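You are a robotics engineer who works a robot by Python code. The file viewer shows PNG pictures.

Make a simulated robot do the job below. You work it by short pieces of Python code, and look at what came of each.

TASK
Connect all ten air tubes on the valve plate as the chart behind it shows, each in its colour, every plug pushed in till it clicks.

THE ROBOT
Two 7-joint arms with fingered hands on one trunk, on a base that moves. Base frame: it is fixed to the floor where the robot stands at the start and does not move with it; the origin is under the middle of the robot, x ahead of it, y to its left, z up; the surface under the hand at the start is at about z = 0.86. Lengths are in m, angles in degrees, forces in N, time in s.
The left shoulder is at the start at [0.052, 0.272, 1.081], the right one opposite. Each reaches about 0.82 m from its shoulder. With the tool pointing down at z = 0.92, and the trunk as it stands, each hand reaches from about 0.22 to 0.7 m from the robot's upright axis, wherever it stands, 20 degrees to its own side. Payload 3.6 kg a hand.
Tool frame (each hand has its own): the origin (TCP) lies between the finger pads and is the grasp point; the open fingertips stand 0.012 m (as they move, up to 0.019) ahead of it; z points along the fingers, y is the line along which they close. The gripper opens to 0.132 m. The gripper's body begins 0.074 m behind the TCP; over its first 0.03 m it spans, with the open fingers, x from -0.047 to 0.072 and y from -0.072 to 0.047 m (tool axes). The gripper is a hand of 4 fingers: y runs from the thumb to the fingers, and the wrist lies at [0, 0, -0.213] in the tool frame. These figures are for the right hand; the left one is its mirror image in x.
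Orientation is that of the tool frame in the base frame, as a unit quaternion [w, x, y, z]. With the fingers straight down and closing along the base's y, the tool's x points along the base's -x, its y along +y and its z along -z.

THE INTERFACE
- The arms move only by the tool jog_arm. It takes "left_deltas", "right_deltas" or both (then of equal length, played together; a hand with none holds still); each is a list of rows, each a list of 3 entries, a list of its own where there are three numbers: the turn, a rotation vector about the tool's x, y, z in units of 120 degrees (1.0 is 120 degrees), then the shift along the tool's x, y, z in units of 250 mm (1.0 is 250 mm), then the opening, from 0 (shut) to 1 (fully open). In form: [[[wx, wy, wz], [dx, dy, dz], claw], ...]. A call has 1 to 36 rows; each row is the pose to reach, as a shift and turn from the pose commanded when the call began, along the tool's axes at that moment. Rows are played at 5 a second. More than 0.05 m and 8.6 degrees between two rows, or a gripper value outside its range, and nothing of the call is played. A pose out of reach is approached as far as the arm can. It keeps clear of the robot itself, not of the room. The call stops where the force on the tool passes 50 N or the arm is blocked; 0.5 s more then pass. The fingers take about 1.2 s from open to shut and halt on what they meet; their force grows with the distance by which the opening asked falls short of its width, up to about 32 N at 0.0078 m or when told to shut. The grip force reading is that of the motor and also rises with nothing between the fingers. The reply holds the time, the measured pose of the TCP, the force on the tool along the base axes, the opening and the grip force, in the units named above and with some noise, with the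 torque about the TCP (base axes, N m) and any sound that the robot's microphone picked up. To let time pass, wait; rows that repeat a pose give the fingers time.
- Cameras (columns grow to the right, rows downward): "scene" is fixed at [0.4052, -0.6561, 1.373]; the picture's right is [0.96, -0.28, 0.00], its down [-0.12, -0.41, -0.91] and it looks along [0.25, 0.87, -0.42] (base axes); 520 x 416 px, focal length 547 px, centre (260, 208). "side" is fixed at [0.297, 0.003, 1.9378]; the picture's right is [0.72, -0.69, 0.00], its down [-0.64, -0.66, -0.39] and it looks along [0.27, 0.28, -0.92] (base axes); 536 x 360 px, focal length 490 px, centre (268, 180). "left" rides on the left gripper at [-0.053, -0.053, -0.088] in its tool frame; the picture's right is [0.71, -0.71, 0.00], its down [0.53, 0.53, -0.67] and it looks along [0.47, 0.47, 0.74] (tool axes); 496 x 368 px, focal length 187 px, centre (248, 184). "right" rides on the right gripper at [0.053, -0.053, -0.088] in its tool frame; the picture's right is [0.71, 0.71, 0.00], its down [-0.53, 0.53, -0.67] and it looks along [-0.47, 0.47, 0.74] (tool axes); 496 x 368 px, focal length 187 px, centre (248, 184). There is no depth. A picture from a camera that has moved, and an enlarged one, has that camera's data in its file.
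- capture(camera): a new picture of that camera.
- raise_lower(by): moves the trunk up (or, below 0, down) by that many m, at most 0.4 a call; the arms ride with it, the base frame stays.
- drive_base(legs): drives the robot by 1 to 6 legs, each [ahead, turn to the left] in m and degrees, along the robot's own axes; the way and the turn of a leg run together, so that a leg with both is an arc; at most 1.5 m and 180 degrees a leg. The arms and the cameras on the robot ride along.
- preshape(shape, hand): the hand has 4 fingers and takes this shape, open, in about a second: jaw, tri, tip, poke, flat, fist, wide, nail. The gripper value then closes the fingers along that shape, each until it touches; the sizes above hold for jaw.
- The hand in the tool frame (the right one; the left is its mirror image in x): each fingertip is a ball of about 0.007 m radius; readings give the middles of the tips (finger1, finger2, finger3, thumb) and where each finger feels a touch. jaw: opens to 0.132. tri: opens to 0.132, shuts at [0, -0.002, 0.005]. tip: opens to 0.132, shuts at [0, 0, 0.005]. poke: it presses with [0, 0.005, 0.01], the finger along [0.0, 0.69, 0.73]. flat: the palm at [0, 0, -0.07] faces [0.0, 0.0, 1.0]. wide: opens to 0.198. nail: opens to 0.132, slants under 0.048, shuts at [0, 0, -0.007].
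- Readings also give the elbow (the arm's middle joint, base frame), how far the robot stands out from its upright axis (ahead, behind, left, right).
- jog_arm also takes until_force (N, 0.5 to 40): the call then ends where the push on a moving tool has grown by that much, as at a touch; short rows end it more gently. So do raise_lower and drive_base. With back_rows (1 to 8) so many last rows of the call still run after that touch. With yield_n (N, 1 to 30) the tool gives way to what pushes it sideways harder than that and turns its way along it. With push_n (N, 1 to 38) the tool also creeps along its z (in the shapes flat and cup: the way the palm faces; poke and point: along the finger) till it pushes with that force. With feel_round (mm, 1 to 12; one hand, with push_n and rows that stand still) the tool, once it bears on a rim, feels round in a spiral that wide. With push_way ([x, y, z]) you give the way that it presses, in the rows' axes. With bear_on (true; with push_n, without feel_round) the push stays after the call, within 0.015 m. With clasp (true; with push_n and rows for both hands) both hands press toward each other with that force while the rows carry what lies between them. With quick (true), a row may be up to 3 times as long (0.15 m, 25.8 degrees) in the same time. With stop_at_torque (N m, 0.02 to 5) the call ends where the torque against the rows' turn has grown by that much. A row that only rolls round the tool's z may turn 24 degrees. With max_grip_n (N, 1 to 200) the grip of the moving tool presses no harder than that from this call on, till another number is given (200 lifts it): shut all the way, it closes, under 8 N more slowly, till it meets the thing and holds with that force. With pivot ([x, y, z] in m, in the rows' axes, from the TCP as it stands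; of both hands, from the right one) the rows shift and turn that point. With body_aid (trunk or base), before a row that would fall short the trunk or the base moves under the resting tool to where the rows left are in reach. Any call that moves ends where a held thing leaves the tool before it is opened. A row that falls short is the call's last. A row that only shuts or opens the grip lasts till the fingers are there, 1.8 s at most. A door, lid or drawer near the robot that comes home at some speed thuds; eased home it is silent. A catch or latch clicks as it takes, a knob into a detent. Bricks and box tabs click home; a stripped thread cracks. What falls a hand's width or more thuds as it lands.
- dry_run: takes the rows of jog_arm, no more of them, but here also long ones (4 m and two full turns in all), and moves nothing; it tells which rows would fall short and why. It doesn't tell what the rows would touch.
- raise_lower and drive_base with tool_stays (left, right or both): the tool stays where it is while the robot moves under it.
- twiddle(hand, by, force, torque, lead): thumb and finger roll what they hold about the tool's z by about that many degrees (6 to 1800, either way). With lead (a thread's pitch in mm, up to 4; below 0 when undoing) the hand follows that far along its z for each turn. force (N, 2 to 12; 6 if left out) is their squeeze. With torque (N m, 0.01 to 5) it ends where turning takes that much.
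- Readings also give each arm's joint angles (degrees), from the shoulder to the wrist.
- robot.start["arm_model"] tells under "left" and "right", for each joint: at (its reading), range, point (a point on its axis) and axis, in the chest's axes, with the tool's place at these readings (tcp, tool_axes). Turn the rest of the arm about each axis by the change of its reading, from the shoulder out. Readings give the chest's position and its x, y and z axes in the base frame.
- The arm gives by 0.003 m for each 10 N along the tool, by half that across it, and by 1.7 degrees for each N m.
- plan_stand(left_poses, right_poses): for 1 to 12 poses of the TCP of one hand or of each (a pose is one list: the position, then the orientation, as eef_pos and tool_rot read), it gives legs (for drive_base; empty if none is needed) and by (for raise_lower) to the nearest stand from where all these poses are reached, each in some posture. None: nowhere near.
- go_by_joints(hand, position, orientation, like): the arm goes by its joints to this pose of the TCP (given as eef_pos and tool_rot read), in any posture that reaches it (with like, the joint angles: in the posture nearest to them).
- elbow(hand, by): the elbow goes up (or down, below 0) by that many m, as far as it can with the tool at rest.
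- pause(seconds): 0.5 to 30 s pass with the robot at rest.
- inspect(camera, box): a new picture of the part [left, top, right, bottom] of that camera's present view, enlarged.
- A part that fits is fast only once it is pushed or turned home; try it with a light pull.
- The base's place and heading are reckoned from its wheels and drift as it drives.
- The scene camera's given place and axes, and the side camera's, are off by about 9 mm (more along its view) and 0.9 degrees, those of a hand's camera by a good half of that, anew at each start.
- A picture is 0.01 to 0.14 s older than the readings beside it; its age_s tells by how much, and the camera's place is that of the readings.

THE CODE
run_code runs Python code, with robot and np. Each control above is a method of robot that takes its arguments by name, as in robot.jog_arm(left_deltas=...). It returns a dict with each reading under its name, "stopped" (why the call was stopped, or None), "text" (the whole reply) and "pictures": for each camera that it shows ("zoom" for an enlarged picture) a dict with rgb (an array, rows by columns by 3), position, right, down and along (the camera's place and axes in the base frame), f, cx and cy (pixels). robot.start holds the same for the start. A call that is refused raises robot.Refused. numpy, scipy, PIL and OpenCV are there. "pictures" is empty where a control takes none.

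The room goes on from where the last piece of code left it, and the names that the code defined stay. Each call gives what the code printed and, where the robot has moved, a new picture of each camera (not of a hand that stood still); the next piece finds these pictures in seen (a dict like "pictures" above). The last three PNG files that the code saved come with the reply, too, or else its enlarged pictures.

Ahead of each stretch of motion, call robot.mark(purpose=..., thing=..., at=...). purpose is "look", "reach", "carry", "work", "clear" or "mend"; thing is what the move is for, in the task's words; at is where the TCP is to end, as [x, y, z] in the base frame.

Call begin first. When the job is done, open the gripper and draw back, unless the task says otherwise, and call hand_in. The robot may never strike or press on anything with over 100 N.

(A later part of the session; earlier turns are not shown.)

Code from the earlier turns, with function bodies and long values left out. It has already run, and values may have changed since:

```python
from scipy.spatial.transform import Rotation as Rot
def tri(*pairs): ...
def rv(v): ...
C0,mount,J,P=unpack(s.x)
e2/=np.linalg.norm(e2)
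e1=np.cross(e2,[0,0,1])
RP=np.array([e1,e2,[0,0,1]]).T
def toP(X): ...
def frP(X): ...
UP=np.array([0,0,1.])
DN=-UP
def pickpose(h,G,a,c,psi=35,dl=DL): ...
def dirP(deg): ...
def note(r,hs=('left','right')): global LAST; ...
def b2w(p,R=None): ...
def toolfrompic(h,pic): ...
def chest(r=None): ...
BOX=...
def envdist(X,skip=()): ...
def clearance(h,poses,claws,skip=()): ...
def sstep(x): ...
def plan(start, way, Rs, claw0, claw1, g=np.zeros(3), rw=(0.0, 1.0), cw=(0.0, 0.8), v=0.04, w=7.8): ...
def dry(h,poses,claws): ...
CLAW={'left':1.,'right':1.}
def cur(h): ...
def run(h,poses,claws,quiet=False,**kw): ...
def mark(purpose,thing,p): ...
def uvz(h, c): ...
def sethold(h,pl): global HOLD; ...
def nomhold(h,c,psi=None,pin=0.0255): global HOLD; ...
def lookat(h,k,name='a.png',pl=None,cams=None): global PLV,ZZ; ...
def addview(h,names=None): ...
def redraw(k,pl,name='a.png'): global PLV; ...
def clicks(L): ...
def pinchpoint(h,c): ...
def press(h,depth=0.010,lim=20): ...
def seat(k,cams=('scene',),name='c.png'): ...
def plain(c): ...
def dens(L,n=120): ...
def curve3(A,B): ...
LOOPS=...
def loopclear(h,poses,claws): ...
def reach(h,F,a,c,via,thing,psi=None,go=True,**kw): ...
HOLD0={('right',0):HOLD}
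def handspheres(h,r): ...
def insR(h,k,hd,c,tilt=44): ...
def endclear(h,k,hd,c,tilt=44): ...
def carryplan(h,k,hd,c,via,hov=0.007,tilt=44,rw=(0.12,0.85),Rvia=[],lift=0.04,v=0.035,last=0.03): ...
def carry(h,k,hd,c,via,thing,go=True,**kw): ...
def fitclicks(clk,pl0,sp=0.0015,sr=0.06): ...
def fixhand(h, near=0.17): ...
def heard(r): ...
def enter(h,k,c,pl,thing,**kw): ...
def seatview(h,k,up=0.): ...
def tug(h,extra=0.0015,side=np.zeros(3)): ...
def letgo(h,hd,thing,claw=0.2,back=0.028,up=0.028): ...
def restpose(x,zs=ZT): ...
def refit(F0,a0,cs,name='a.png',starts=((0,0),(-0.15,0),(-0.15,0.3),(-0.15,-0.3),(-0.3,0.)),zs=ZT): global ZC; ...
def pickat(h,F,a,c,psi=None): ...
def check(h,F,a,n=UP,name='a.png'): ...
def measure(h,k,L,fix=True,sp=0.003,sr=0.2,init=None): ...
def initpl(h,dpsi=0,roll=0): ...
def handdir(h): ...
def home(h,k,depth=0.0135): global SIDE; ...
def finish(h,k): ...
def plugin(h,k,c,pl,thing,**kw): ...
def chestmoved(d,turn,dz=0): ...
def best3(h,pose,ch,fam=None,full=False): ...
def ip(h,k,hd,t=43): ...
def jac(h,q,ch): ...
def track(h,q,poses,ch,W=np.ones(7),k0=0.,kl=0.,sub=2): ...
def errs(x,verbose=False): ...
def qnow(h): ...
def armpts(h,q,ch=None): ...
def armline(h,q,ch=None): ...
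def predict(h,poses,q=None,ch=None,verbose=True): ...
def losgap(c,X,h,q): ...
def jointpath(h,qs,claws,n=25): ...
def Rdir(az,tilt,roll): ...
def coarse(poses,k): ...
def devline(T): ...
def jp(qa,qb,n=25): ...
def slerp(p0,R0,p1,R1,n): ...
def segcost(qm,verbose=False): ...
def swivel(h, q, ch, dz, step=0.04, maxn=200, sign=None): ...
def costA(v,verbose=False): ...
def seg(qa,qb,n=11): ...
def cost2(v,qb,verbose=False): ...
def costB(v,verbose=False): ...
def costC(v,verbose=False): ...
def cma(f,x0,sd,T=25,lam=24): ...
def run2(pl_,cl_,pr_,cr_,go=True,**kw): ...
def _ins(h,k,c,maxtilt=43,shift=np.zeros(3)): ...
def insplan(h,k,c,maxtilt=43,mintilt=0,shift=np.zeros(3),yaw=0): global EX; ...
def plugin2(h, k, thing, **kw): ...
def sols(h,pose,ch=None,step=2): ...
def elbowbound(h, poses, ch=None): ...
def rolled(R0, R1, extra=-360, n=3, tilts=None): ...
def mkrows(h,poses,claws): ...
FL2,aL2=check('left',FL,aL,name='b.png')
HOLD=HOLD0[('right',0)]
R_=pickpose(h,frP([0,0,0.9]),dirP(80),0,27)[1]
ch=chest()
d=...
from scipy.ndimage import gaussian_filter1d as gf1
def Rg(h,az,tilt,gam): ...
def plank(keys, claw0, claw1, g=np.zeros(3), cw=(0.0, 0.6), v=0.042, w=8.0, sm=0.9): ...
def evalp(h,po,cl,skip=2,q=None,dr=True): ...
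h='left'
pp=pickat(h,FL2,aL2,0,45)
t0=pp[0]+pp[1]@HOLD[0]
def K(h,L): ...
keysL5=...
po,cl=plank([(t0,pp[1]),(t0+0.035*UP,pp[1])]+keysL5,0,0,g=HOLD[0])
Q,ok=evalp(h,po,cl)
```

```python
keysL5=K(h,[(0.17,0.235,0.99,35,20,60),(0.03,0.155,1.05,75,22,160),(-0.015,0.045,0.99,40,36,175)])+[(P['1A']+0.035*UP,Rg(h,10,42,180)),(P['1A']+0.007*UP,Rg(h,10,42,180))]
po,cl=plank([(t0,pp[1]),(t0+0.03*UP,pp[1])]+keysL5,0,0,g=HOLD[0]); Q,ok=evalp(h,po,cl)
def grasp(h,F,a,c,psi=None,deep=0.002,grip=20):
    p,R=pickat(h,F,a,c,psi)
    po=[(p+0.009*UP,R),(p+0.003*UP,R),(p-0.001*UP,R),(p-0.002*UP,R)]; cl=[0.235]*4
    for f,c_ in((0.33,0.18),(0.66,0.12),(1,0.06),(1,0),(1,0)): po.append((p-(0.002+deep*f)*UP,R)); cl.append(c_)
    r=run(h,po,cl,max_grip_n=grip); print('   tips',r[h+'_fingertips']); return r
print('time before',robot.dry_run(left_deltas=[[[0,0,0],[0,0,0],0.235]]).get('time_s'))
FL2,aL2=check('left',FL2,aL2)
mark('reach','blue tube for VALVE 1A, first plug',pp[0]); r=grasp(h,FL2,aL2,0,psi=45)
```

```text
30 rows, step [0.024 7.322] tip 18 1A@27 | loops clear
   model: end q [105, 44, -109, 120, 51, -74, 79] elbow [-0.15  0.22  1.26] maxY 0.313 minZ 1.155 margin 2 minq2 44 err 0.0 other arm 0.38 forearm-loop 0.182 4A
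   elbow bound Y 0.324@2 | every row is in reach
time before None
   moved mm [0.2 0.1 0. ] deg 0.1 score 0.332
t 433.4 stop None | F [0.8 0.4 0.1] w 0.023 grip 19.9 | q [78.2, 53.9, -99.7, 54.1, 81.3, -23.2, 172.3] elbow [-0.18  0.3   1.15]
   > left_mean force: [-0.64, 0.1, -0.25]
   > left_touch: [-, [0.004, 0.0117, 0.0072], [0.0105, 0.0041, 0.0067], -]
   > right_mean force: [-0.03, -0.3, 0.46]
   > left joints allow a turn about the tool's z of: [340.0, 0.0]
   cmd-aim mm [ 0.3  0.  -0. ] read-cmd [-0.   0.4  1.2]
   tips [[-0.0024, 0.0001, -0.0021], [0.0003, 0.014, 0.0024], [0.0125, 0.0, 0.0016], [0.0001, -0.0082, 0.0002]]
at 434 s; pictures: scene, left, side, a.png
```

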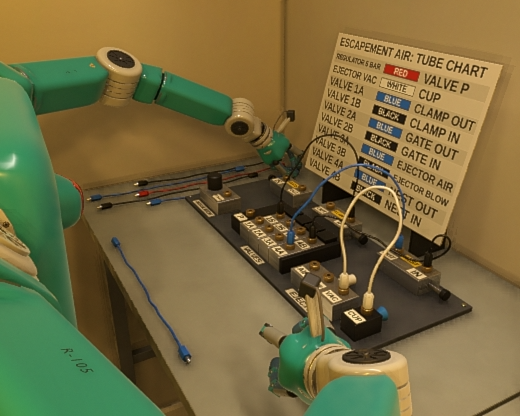

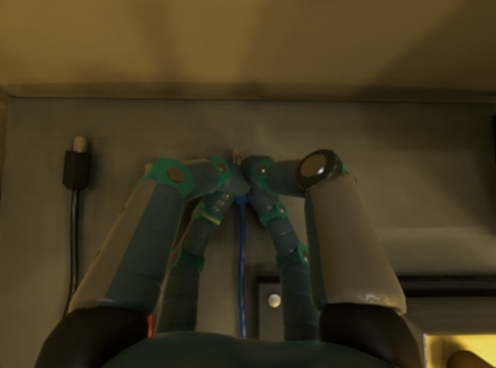

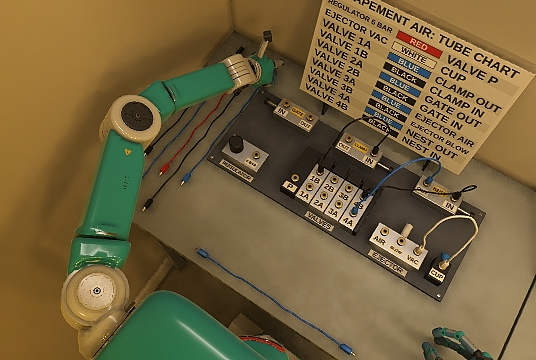

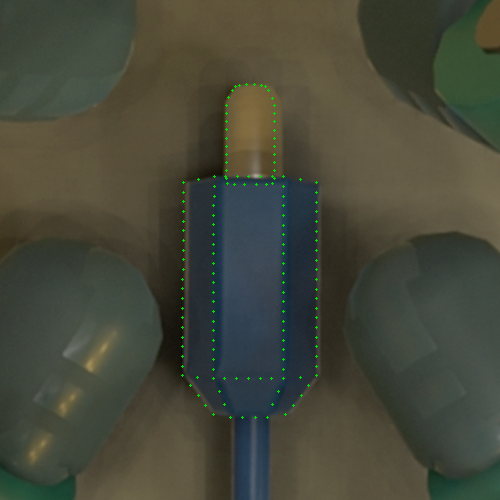

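```python
def carryk(h,k,keys,hd,thing,tilt=42,lift=0.03,go=True,hov=0.007,gam=180,**kw):
    p,R=cur(h); t0=p+R@HOLD[0]; R1=Rg(h,hd-180,tilt,gam)
    po,cl=plank([(t0,R),(t0+lift*UP,R)]+K(h,keys)+[(P[k]+(hov+0.028)*UP,R1),(P[k]+hov*UP,R1)],CLAW[h],CLAW[h],g=HOLD[0],**kw); Q,ok=evalp(h,po,cl)
    if not(go and ok): return po,Q
    mark('carry',thing,po[-1][0]); r=run(h,po,cl); print('   tips',r[h+'_fingertips']); lookat(h,k); return r
r=carryk(h,'1A',[(0.17,0.235,0.99,35,20,60),(0.03,0.155,1.05,75,22,160),(-0.015,0.045,0.99,40,36,175)],190,'blue tube, first plug to VALVE 1A')
```

```text
30 rows, step [0.024 7.334] tip 18 1A@27 | loops clear
   model: end q [104, 44, -109, 120, 51, -75, 79] elbow [-0.15  0.22  1.25] maxY 0.313 minZ 1.151 margin 2 minq2 44 err 0.0 other arm 0.38 forearm-loop 0.182 4A
   elbow bound Y 0.323@2 | every row is in reach
t 442.8 stop None | F [-1.1  0.9 -1. ] w 0.023 grip 19.6 | q [105.9, 43.0, -110.2, 120.5, 51.6, -73.9, 80.4] elbow [-0.16  0.21  1.26]
   > left_touch: [-, [0.0032, 0.0116, 0.0076], [0.0103, 0.0034, 0.0072], -]
   > left joints allow a turn about the tool's z of: [280.0, -190.0]
   cmd-aim mm [ 0.3 -0.1 -0.2] read-cmd [ 0.3 -0.6  0.7]
   tips [[-0.0011, 0.0, -0.004], [0.0003, 0.014, 0.0024], [0.0125, -0.0002, 0.0022], [0.0001, -0.0082, 0.0002]]
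at 444 s; pictures: scene, left, side, a.png
```

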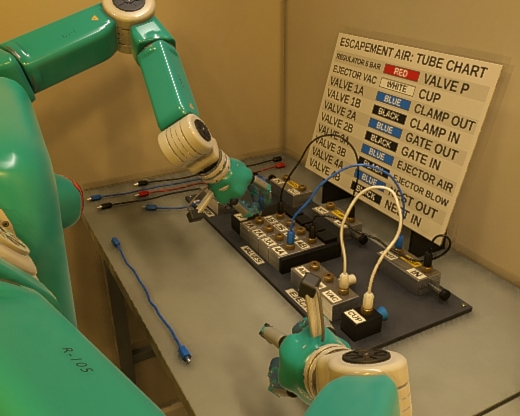

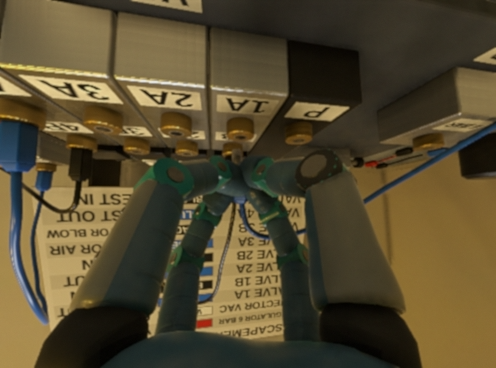

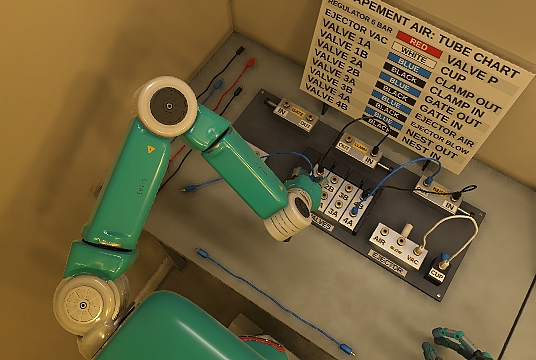

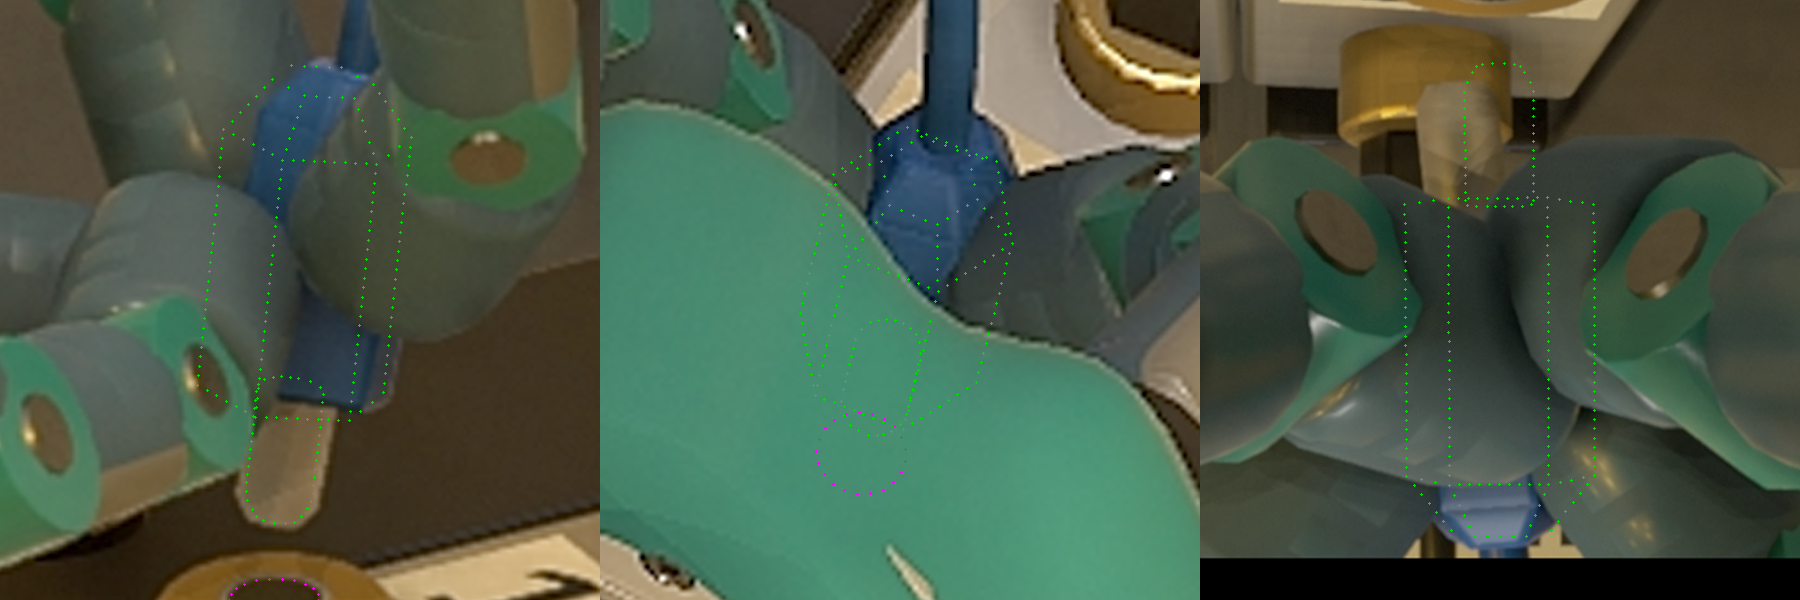

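```python
pl2=measure(h,'1A',[('tip',(277,516)),('pinsil',(237,480)),('pinsil',(331,440)),('front',(362,410)),('front',(390,402)),('rear',(327,59)),('rearc',(950,133)),('sh',(874,140)),('tip',(1453,90)),('pinsil',(1418,115)),('pinsil',(1497,115)),('pinsil',(1428,185)),('sh',(1444,512)),('sh',(1536,507)),('rear',(1466,547)),('rear',(1526,543))])
```

```text
ports ['P', '1A', '2A', '3A', '2B'] shift [-0.4  0.4 -0.5] [ 1.2  0.6 -0.8] res px 1.7
res [-0.1 -0.4  0.8  0.5 -0.2  0.3  0.2  0.2  0.5  0.   0.1 -0.  -1.5  0.3
  0.1  0.3  0.2  0.4  0.  -0.1 -0.   0.2 -0.3  0.3  0.2 -0.5  0.2] tip sd mm [0.3 0.2 0.1]
tip - port mm [-1.6 -3.2  8.1] axis [-0.304 -0.13  -0.944]
at 447 s; pictures: a.png
```

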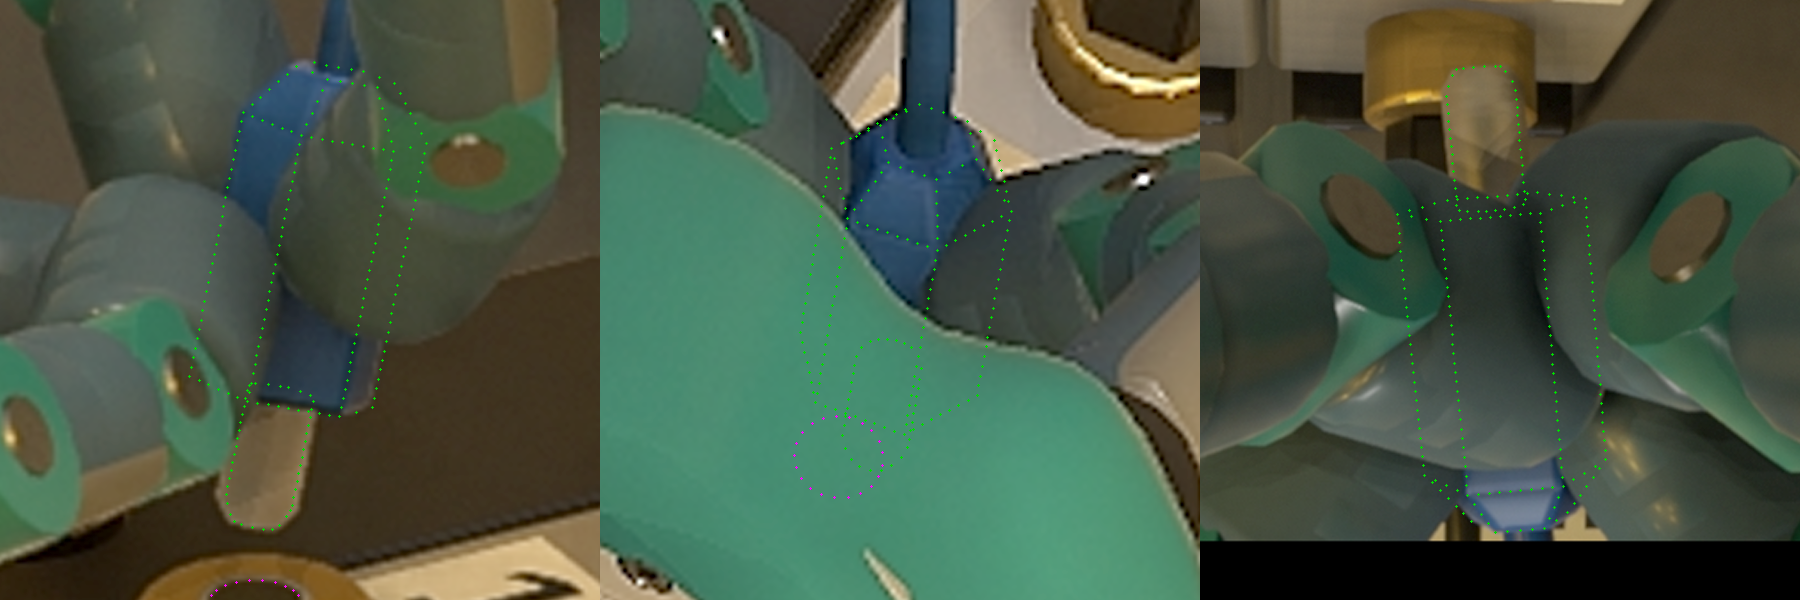

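```python
def home(h,k,depth=0.0135,grip=24):
    global SIDE; p,R=cur(h); n=int(round(depth/0.0015)); SIDE=handdir(h)*(0.0012+0.00022*EX)
    po=[(p-depth*(i/n)*UP+min(1,2*i/n)*SIDE,R) for i in range(1,n+1)]; po.append(po[-1])
    r=run(h,po,[CLAW[h]]*len(po),until_force=24,max_grip_n=grip); print('   tips',r[h+'_fingertips']); return r
def tug(h,extra=0.002,side=np.zeros(3)):
    p,R=cur(h); Fz=LAST[h+'_wrist_force'][2]; d=max(Fz,0)*0.00056+extra
    po=[(p+f*(d*UP+side),R) for f in(0.35,0.7,0.92,1)]
    return run(h,po,[CLAW[h]]*4)
def enter(h,k,c,pl,thing,**kw):
    sethold(h,pl); po=insplan(h,k,c,**kw); p_,R_=po[-1]; pe=po+[(p_-0.0045*UP,R_)]; d=dry(h,po+[(p_-0.0135*UP,R_)],[CLAW[h]]*len(pe)); print(len(po),'seated:',clearance(h,pe,[0]*len(pe)),'|',d[:150])
    assert 'every row' in d
    mark('work',thing,po[-1][0]-0.005*UP); r=run(h,po,[CLAW[h]]*len(po),until_force=7)
    return r
ok=plugin(h,'1A',0,pl2,'blue tube plug into VALVE 1A',maxtilt=47); print(ok)
```

```text
lever 0.0246 hand tilt 61.0 left to the hole 14.0
10 seated: tip 3 1A@10, dip 6 block@10, mid 8 block@10, pip 15 block@10 | every row is in reach
t 451.8 stop None | F [2.5 1.1 2.7] w 0.0229 grip 19.7 | q [105.2, 38.4, -113.1, 121.0, 46.7, -79.4, 84.4] elbow [-0.15  0.19  1.26]
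   > left_touch: [-, [0.0031, 0.0126, 0.0057], [0.0117, 0.0039, 0.0068], -]
   > left joints allow a turn about the tool's z of: [150.0, -190.0]
   cmd-aim mm [-0.8  0.   0.3] read-cmd [2.3 0.  1.5]
t 455.2 stop None | F [-6.5 -0.4  9.1] w 0.0 grip 2.3 | q [103.7, 37.1, -113.4, 121.3, 45.3, -80.4, 86.0] elbow [-0.15  0.19  1.24]
   > left_touch: [-, [0.0004, 0.0067, 0.0097], [0.0073, 0.0029, 0.0091], [-0.0024, -0.0064, 0.0095]]
   > left joints allow a turn about the tool's z of: [140.0, -190.0]
   cmd-aim mm [ 0.8 -0.2 -0.5] read-cmd [-3.6 -0.7  4.3]
   tips [[-0.0067, -0.0003, 0.005], [0.0002, 0.009, 0.0055], [0.0083, -0.0005, 0.0071], [0.0, -0.0075, 0.0053]]
NO SNAP
False
at 456 s; pictures: scene, left, side, a.png
```

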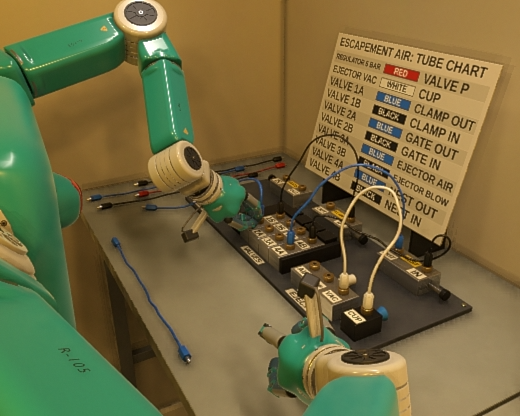

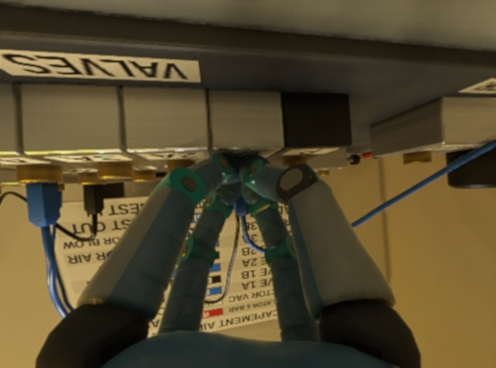

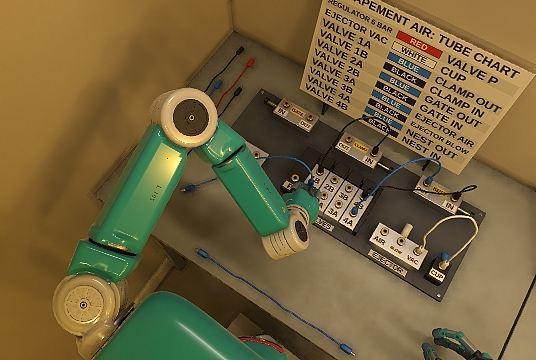

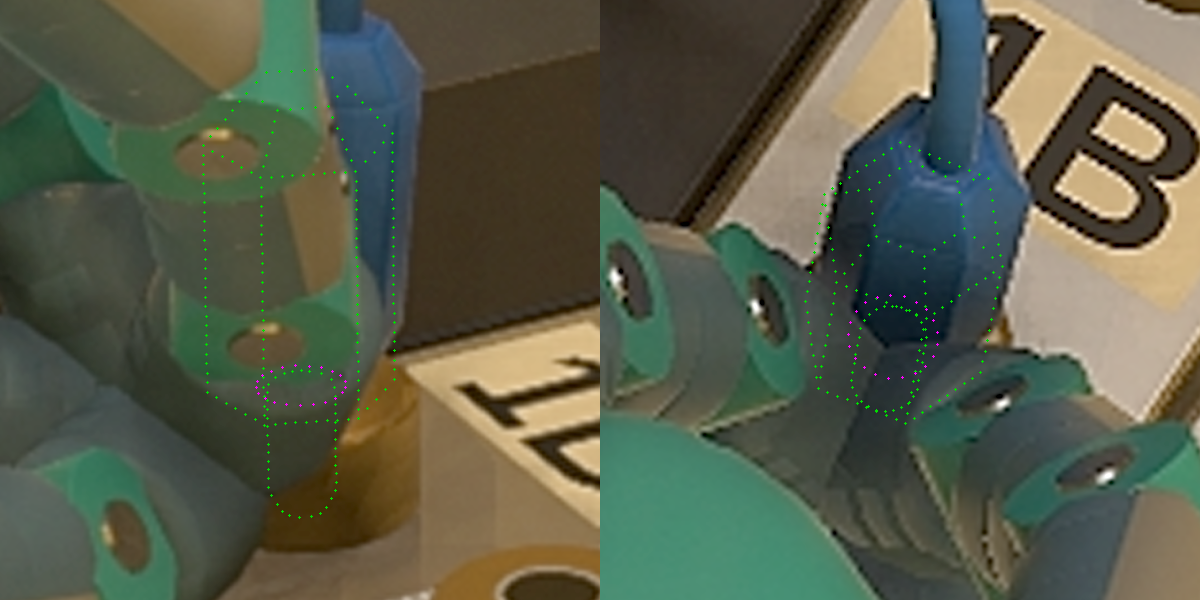

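```python
p,R=cur(h); hd=handdir(h); az=np.degrees(np.arctan2(-hd@e2,-hd@e1)); R1=Rg(h,az,43,180); print(az,np.degrees(Rot.from_matrix(R1@R.T).magnitude()))
vv=Rot.from_matrix(R1@R.T).as_rotvec()
po=[(p+a_*hd+b_*UP,rv(f*vv)@R) for a_,b_,f in((0.004,0.004,0.1),(0.009,0.009,0.4),(0.011,0.014,0.8),(0.011,0.017,1))]; cl=[0,0.12,0.22,0.25]
mark('mend','blue tube plug in VALVE 1A',po[-1][0]); r=run(h,po,cl); print(r['left_fingertips'])
lookat(h,'1A',pl=(P['1A']+0.0037*UP,DN,dirP(190)))
```

```text
13.288849941372987 6.3784114145327955
t 457.0 stop None | F [-0.3 -0.3  0.5] w 0.0315 grip 0.0 | q [105.3, 39.8, -110.5, 123.0, 50.6, -78.8, 87.5] elbow [-0.15  0.2   1.26]
   > left joints allow a turn about the tool's z of: [180.0, -130.0]
   cmd-aim mm [-0.4  0.1  0.3] read-cmd [ 0.5 -0.7 -0.3]
[[-0.0232, 0.0001, 0.0051], [0.0008, 0.0221, 0.0058], [0.0218, 0.0005, 0.005], [0.0, -0.0234, 0.0052]]
at 457 s; pictures: scene, left, side, a.png
```

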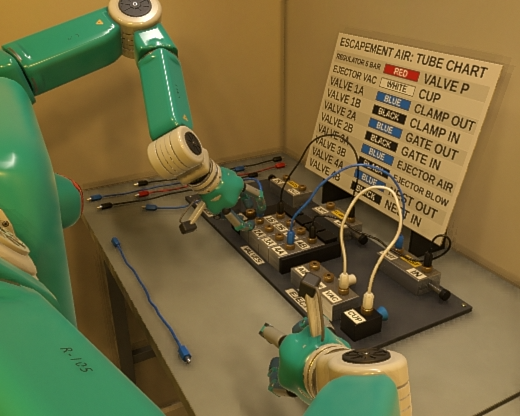

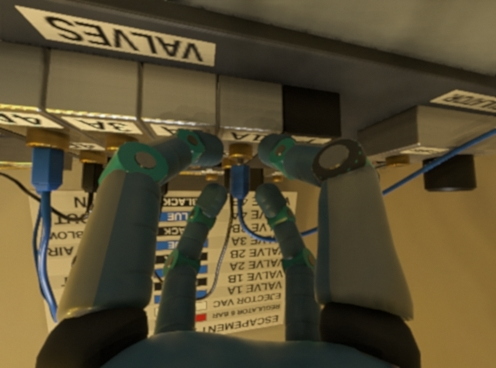

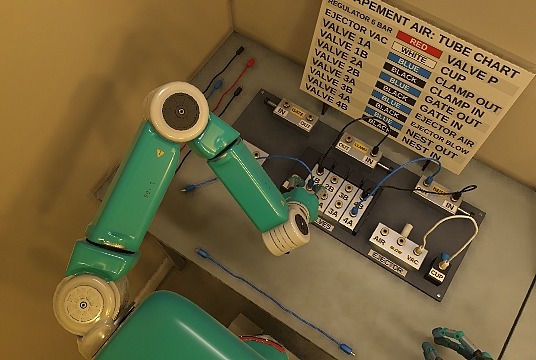

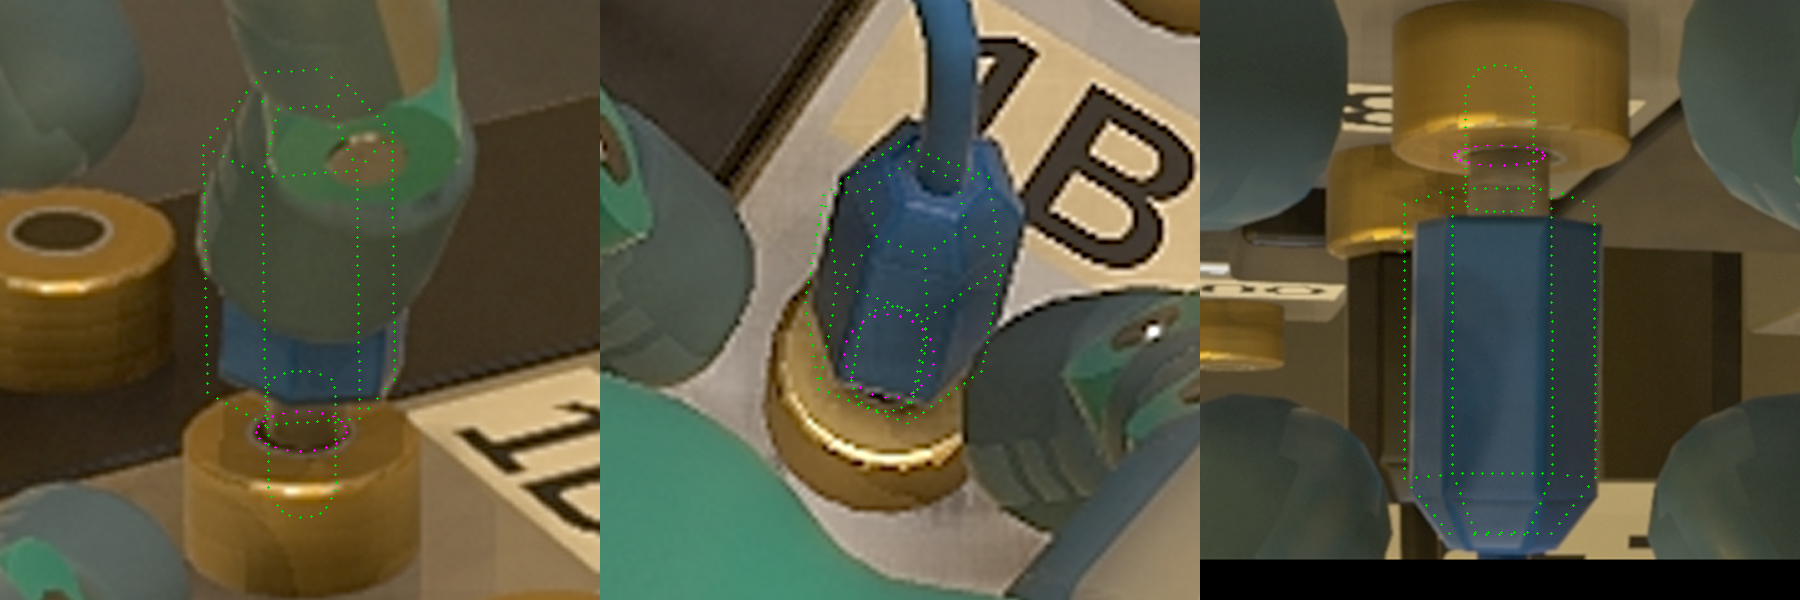

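```python
pl3=measure(h,'1A',[('rearc',(940,178)),('sh',(843,178)),('sh',(910,118)),('sh',(1024,208)),('front',(835,385)),('front',(915,403)),('front',(219,373)),('front',(272,402)),('front',(380,398)),('front',(1446,216)),('front',(1552,217)),('sh',(1443,493)),('sh',(1550,497))],init=(P['1A']+0.005*UP,DN,dirP(190)))
def regrip(h,k,pl,thing,at=0.0145,claw=0.045,purpose='mend'):
    p,R=cur(h); u_,v_,z_=uvz(h,0); g=-0.0108*u_+0.0048*z_; pe=pl[0]-at*pl[1]-R@g; print('   move',((pe-p)@RP*1000).round(1))
    po=[(p+(pe-p)*f,R) for f in(0.35,0.8,1)]+[(pe,R)]*2; cl=[0.235,0.235,0.21,0.11,claw]
    print(clearance(h,po,cl,skip=(k,))); mark(purpose,thing,pe); r=run(h,po,cl,max_grip_n=28); print('   tips',r[h+'_fingertips']); return r
r=regrip(h,'1A',pl3,'blue tube plug in VALVE 1A'); lookat(h,'1A',pl=pl3,name='b.png')
```

```text
no ports
res [-0.1 -0.4 -0.4 -0.3 -0.4 -0.1 -0.   1.4 -0.5 -0.6  0.3  0.  -0.3 -0.2
  0.7  0.1 -0.5 -0.  -0.  -0.2 -0.6 -0.1 -0.6  0.2 -0.3 -0.1] tip sd mm [0.4 0.3 0.1]
tip - port mm [-0.1  0.7 -5. ] axis [-0.075  0.025 -0.997]
   move [18.   2.  -2.8]
tip 3 1A@3, dip 6 block@1, mid 12 block@2
t 459.4 stop None | F [-1.8 -2.5  0.4] w 0.0198 grip 28.6 | q [104.5, 40.1, -110.6, 119.6, 50.6, -76.7, 84.9] elbow [-0.15  0.2   1.25]
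   > left_mean force: [-0.17, -2.12, 0.34]
   > left_touch: [-, [0.0033, 0.0099, 0.002], [0.0126, 0.0017, 0.0024], -]
   > right_mean force: [0.11, 0.09, -0.01]
   > left joints allow a turn about the tool's z of: [280.0, -180.0]
   cmd-aim mm [ 0.4  0.  -0.2] read-cmd [-1.5 -1.8  0.4]
   tips [[-0.0055, -0.0001, -0.0004], [-0.0002, 0.0113, 0.0008], [0.0149, 0.0002, 0.0029], [0.0003, -0.0052, -0.0013]]
at 459 s; pictures: scene, left, side, a.png, b.png
```

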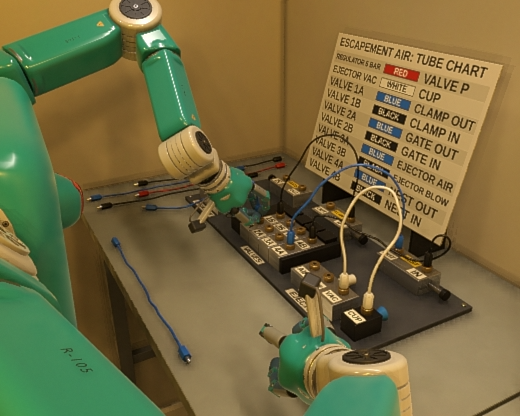

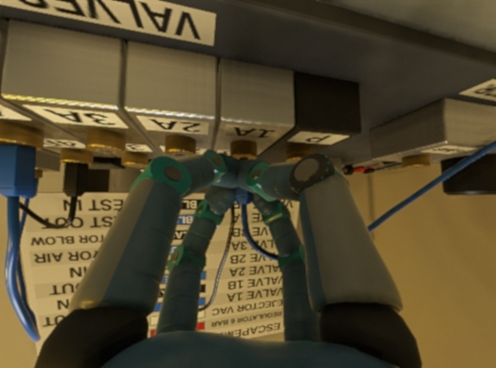

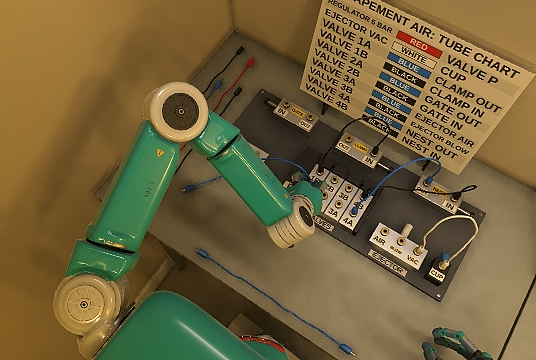

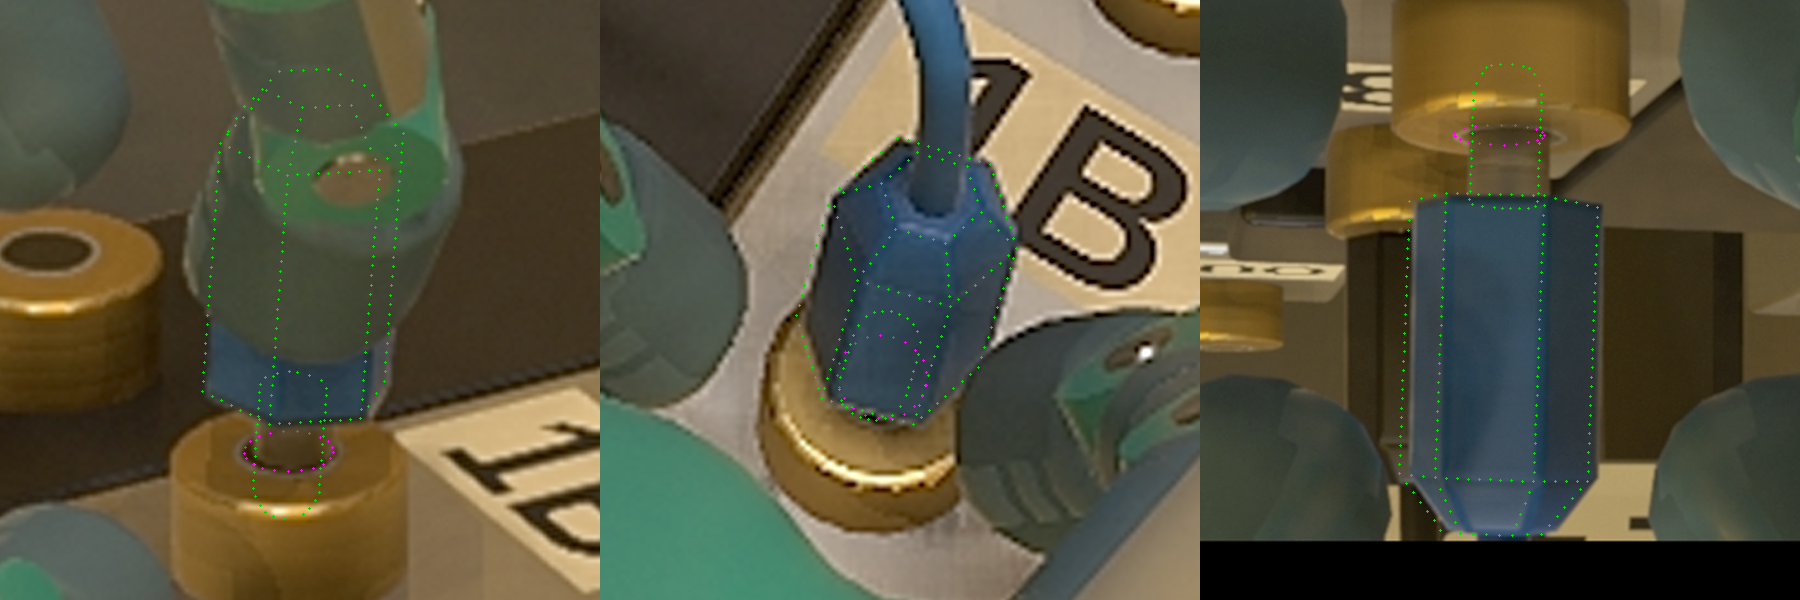

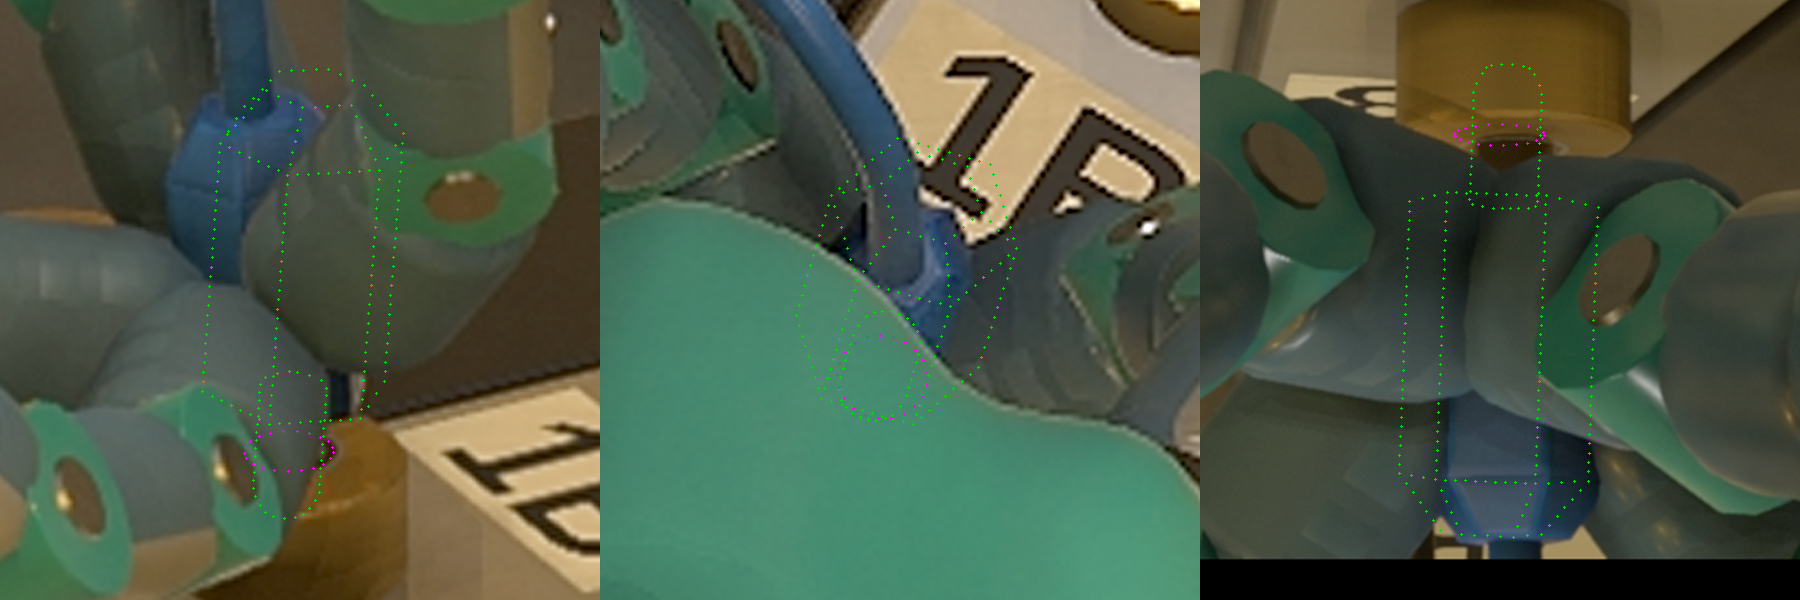

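```python
def push(h,k,side,depth=0.0135,thing='',**kw):
    global SIDE; p,R=cur(h); n=int(round(depth/0.0015)); SIDE=side
    po=[(p-depth*(i/n)*UP+min(1,3*i/n)*side,R) for i in range(1,n+1)]; po.append(po[-1])
    mark('work',thing,po[-1][0]); r=run(h,po,[CLAW[h]]*len(po),until_force=24,**kw); print('   tips',r[h+'_fingertips']); return r
r=push(h,'1A',0.001*e1-0.0013*e2,0.014,'blue tube plug into VALVE 1A')
if heard(r): SIDE=SIDE*0; print(finish(h,'1A'))
else: seatview(h,'1A')
```

```text
t 461.6 stop None | F [-5.9  0.9 22.3] w 0.021 grip 28.0 | q [103.7, 39.3, -110.6, 119.1, 49.3, -77.6, 85.7] elbow [-0.15  0.2   1.25]
   > left_touch: [-, [0.0027, 0.0098, 0.0024], [0.0127, 0.0021, 0.0019], -]
   > left joints allow a turn about the tool's z of: [290.0, -180.0]
   cmd-aim mm [-0.2 -0.  -0.1] read-cmd [-3.6 -1.8 11.2]
   tips [[-0.0047, 0.0, 0.0002], [-0.0002, 0.0113, 0.0008], [0.0149, 0.0002, 0.0029], [0.0003, -0.0052, -0.0013]]
at 462 s; pictures: scene, side, a.png
```

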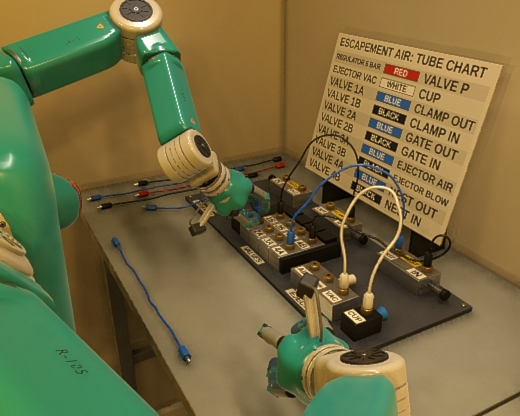

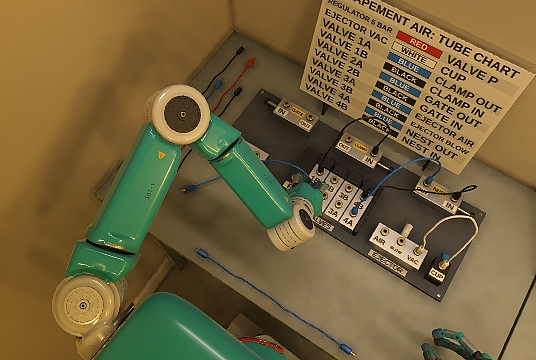

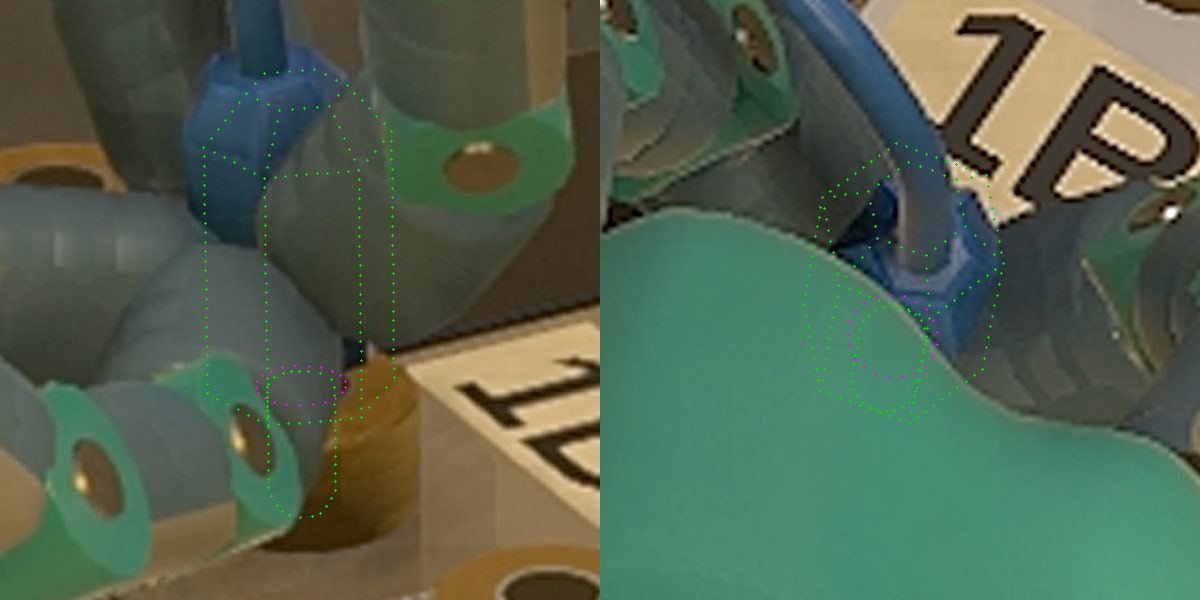

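```python
def rearpt(L):
    cl=clicks([('rearc',xy) for xy in L]); X,e=tri(*[(p,uv) for p,_,uv in cl])[:2]; return X,e
X,e=rearpt([(266,66),(930,262)]); print(((X-P['1A'])@RP*1000).round(1),e)
print(LAST['left_torque'],LAST['left_wrist_force'])
```

```text
[-4.6 -3.7 28.4] 0.00016444205043761583
[0.09, -0.04, 0.04] [-5.9, -0.4, 22.3]
at 462 s; pictures: none, as the robot has not moved
```

```python
def actual(h,n=8):
    T=[toolfrompic(h,robot.capture(camera=h)['pictures'][h]) for i in range(n)]
    return b2w(np.mean([t[0] for t in T],0),Rot.from_matrix([t[1] for t in T]).mean().as_matrix())
pa,Ra=actual(h); p,R=cur(h); print('actual-cmd',((pa-p)@RP*1000).round(1),np.degrees(Rot.from_matrix(Ra@R.T).as_rotvec()@RP).round(1))
piv=P['1A']-0.004*UP; ax_=(X-piv)/np.linalg.norm(X-piv); c=np.cross(ax_,UP); vv=c/np.linalg.norm(c)*np.arccos(ax_@UP); print('lean',np.degrees(np.linalg.norm(vv)).round(1))
g=np.array([0.0077,0.006,0.0022]); print('pinch now',((pa+Ra@g-P['1A'])@RP*1000).round(1))
R1=rv(vv)@Ra; p1=piv+rv(vv)@(pa-piv); print('pinch after',((p1+R1@g-P['1A'])@RP*1000).round(1),'tilt',np.degrees(np.arccos(R1[:,2]@DN)).round(1),'move',((p1-p)@RP*1000).round(1))
v2=Rot.from_matrix(R1@R.T).as_rotvec(); p1=p1-0.002*UP
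po=[(p+(p1-p)*f,rv(v2*f2)@R) for f,f2 in((0.35,0.15),(0.7,0.45),(0.92,0.8),(1,1))]
print(clearance(h,po+[(p1-0.003*UP,R1)],[0]*5),dry(h,po,[CLAW[h]]*4))
mark('work','blue tube plug into VALVE 1A',p1); r=run(h,po,[CLAW[h]]*4); seatview(h,'1A')
```

```text
actual-cmd [-1.7 -1.5 10.9] [ 0.1 -1.2  0.3]
lean 10.4
pinch now [-1.7 -2.1 17.4]
pinch after [ 1.4  0.4 17.5] tilt 35.0 move [ 0.7  0.5 12.6]
tip -2 1A@0, dip 3 block@0, mid 6 block@0, pip 12 block@0 every row is in reach
t 462.7 stop None | F [-3.7 -0.3  4.1] w 0.0209 grip 28.1 | q [103.2, 45.2, -107.6, 118.1, 56.0, -68.8, 79.6] elbow [-0.16  0.23  1.25]
   > left_touch: [-, [0.0032, 0.0093, 0.0024], [0.012, 0.0017, 0.0016], -]
   > left joints allow a turn about the tool's z of: [280.0, -180.0]
   cmd-aim mm [ 0.   0.  -0.1] read-cmd [-0.9  0.3  2. ]
at 463 s; pictures: scene, left, side, a.png
```

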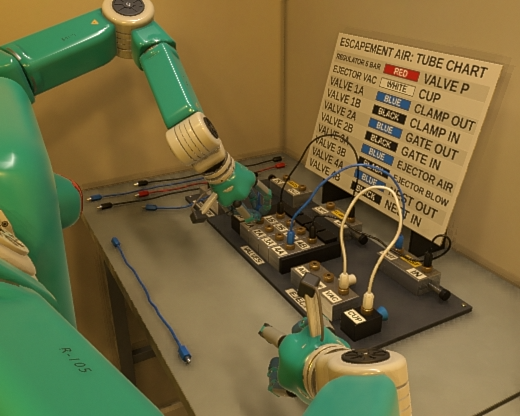

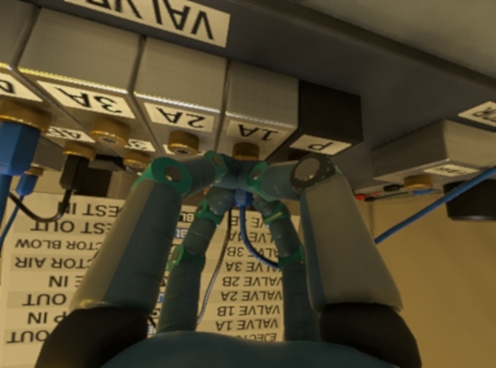

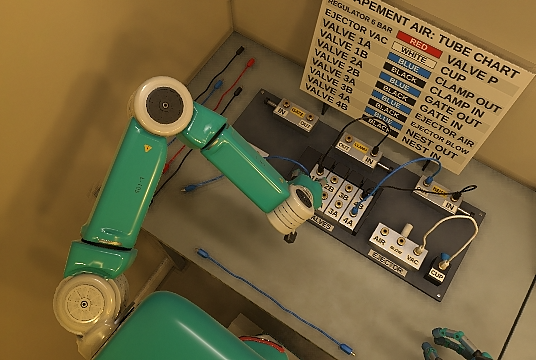

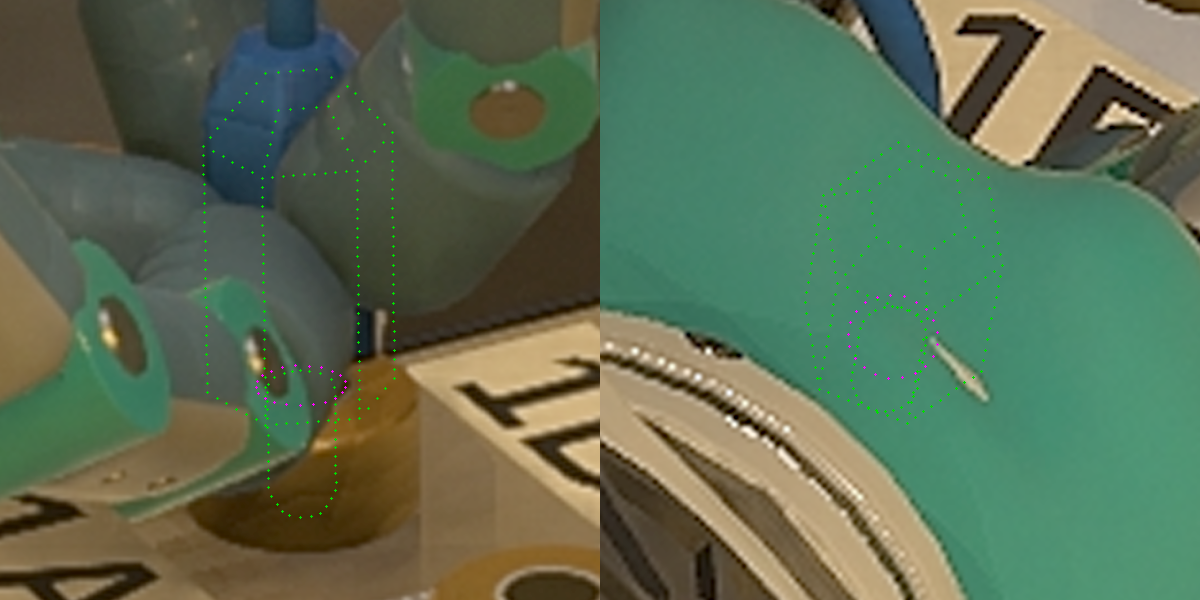

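```python
r=push(h,'1A',0.0028*handdir(h),0.012,'blue tube plug into VALVE 1A')
if heard(r): SIDE=SIDE*0.3; print(finish(h,'1A'))
else: seatview(h,'1A')
```

```text
t 464.6 stop None | F [ 1.4  1.9 18.4] w 0.0209 grip 28.2 | q [103.1, 44.6, -108.7, 118.3, 54.3, -68.5, 81.6] elbow [-0.16  0.22  1.25]
   > left_touch: [-, [0.0026, 0.009, 0.0014], [0.0113, 0.0023, 0.002], -]
   > left joints allow a turn about the tool's z of: [280.0, -180.0]
   > heard: snap
   cmd-aim mm [ 0.1 -0.1  0.2] read-cmd [0.4 0.1 9.9]
   tips [[-0.0047, 0.0, 0.0002], [-0.0002, 0.0113, 0.0008], [0.0142, -0.0006, 0.0024], [0.0003, -0.0052, -0.0013]]
t 465.6 stop None | F [ 1.2 -1.3  0.1] w 0.021 grip 28.1 | q [103.4, 45.1, -108.4, 118.2, 55.8, -67.9, 80.3] elbow [-0.16  0.23  1.26]
   > left_touch: [-, [0.0025, 0.0085, 0.0017], [0.0113, 0.0021, 0.0017], -]
   > left joints allow a turn about the tool's z of: [280.0, -180.0]
   cmd-aim mm [-0.1  0.1  0. ] read-cmd [ 0.3  0.3 -1.7]
PULL NOT FELT
False
at 466 s; pictures: scene, left, side, a.png
```

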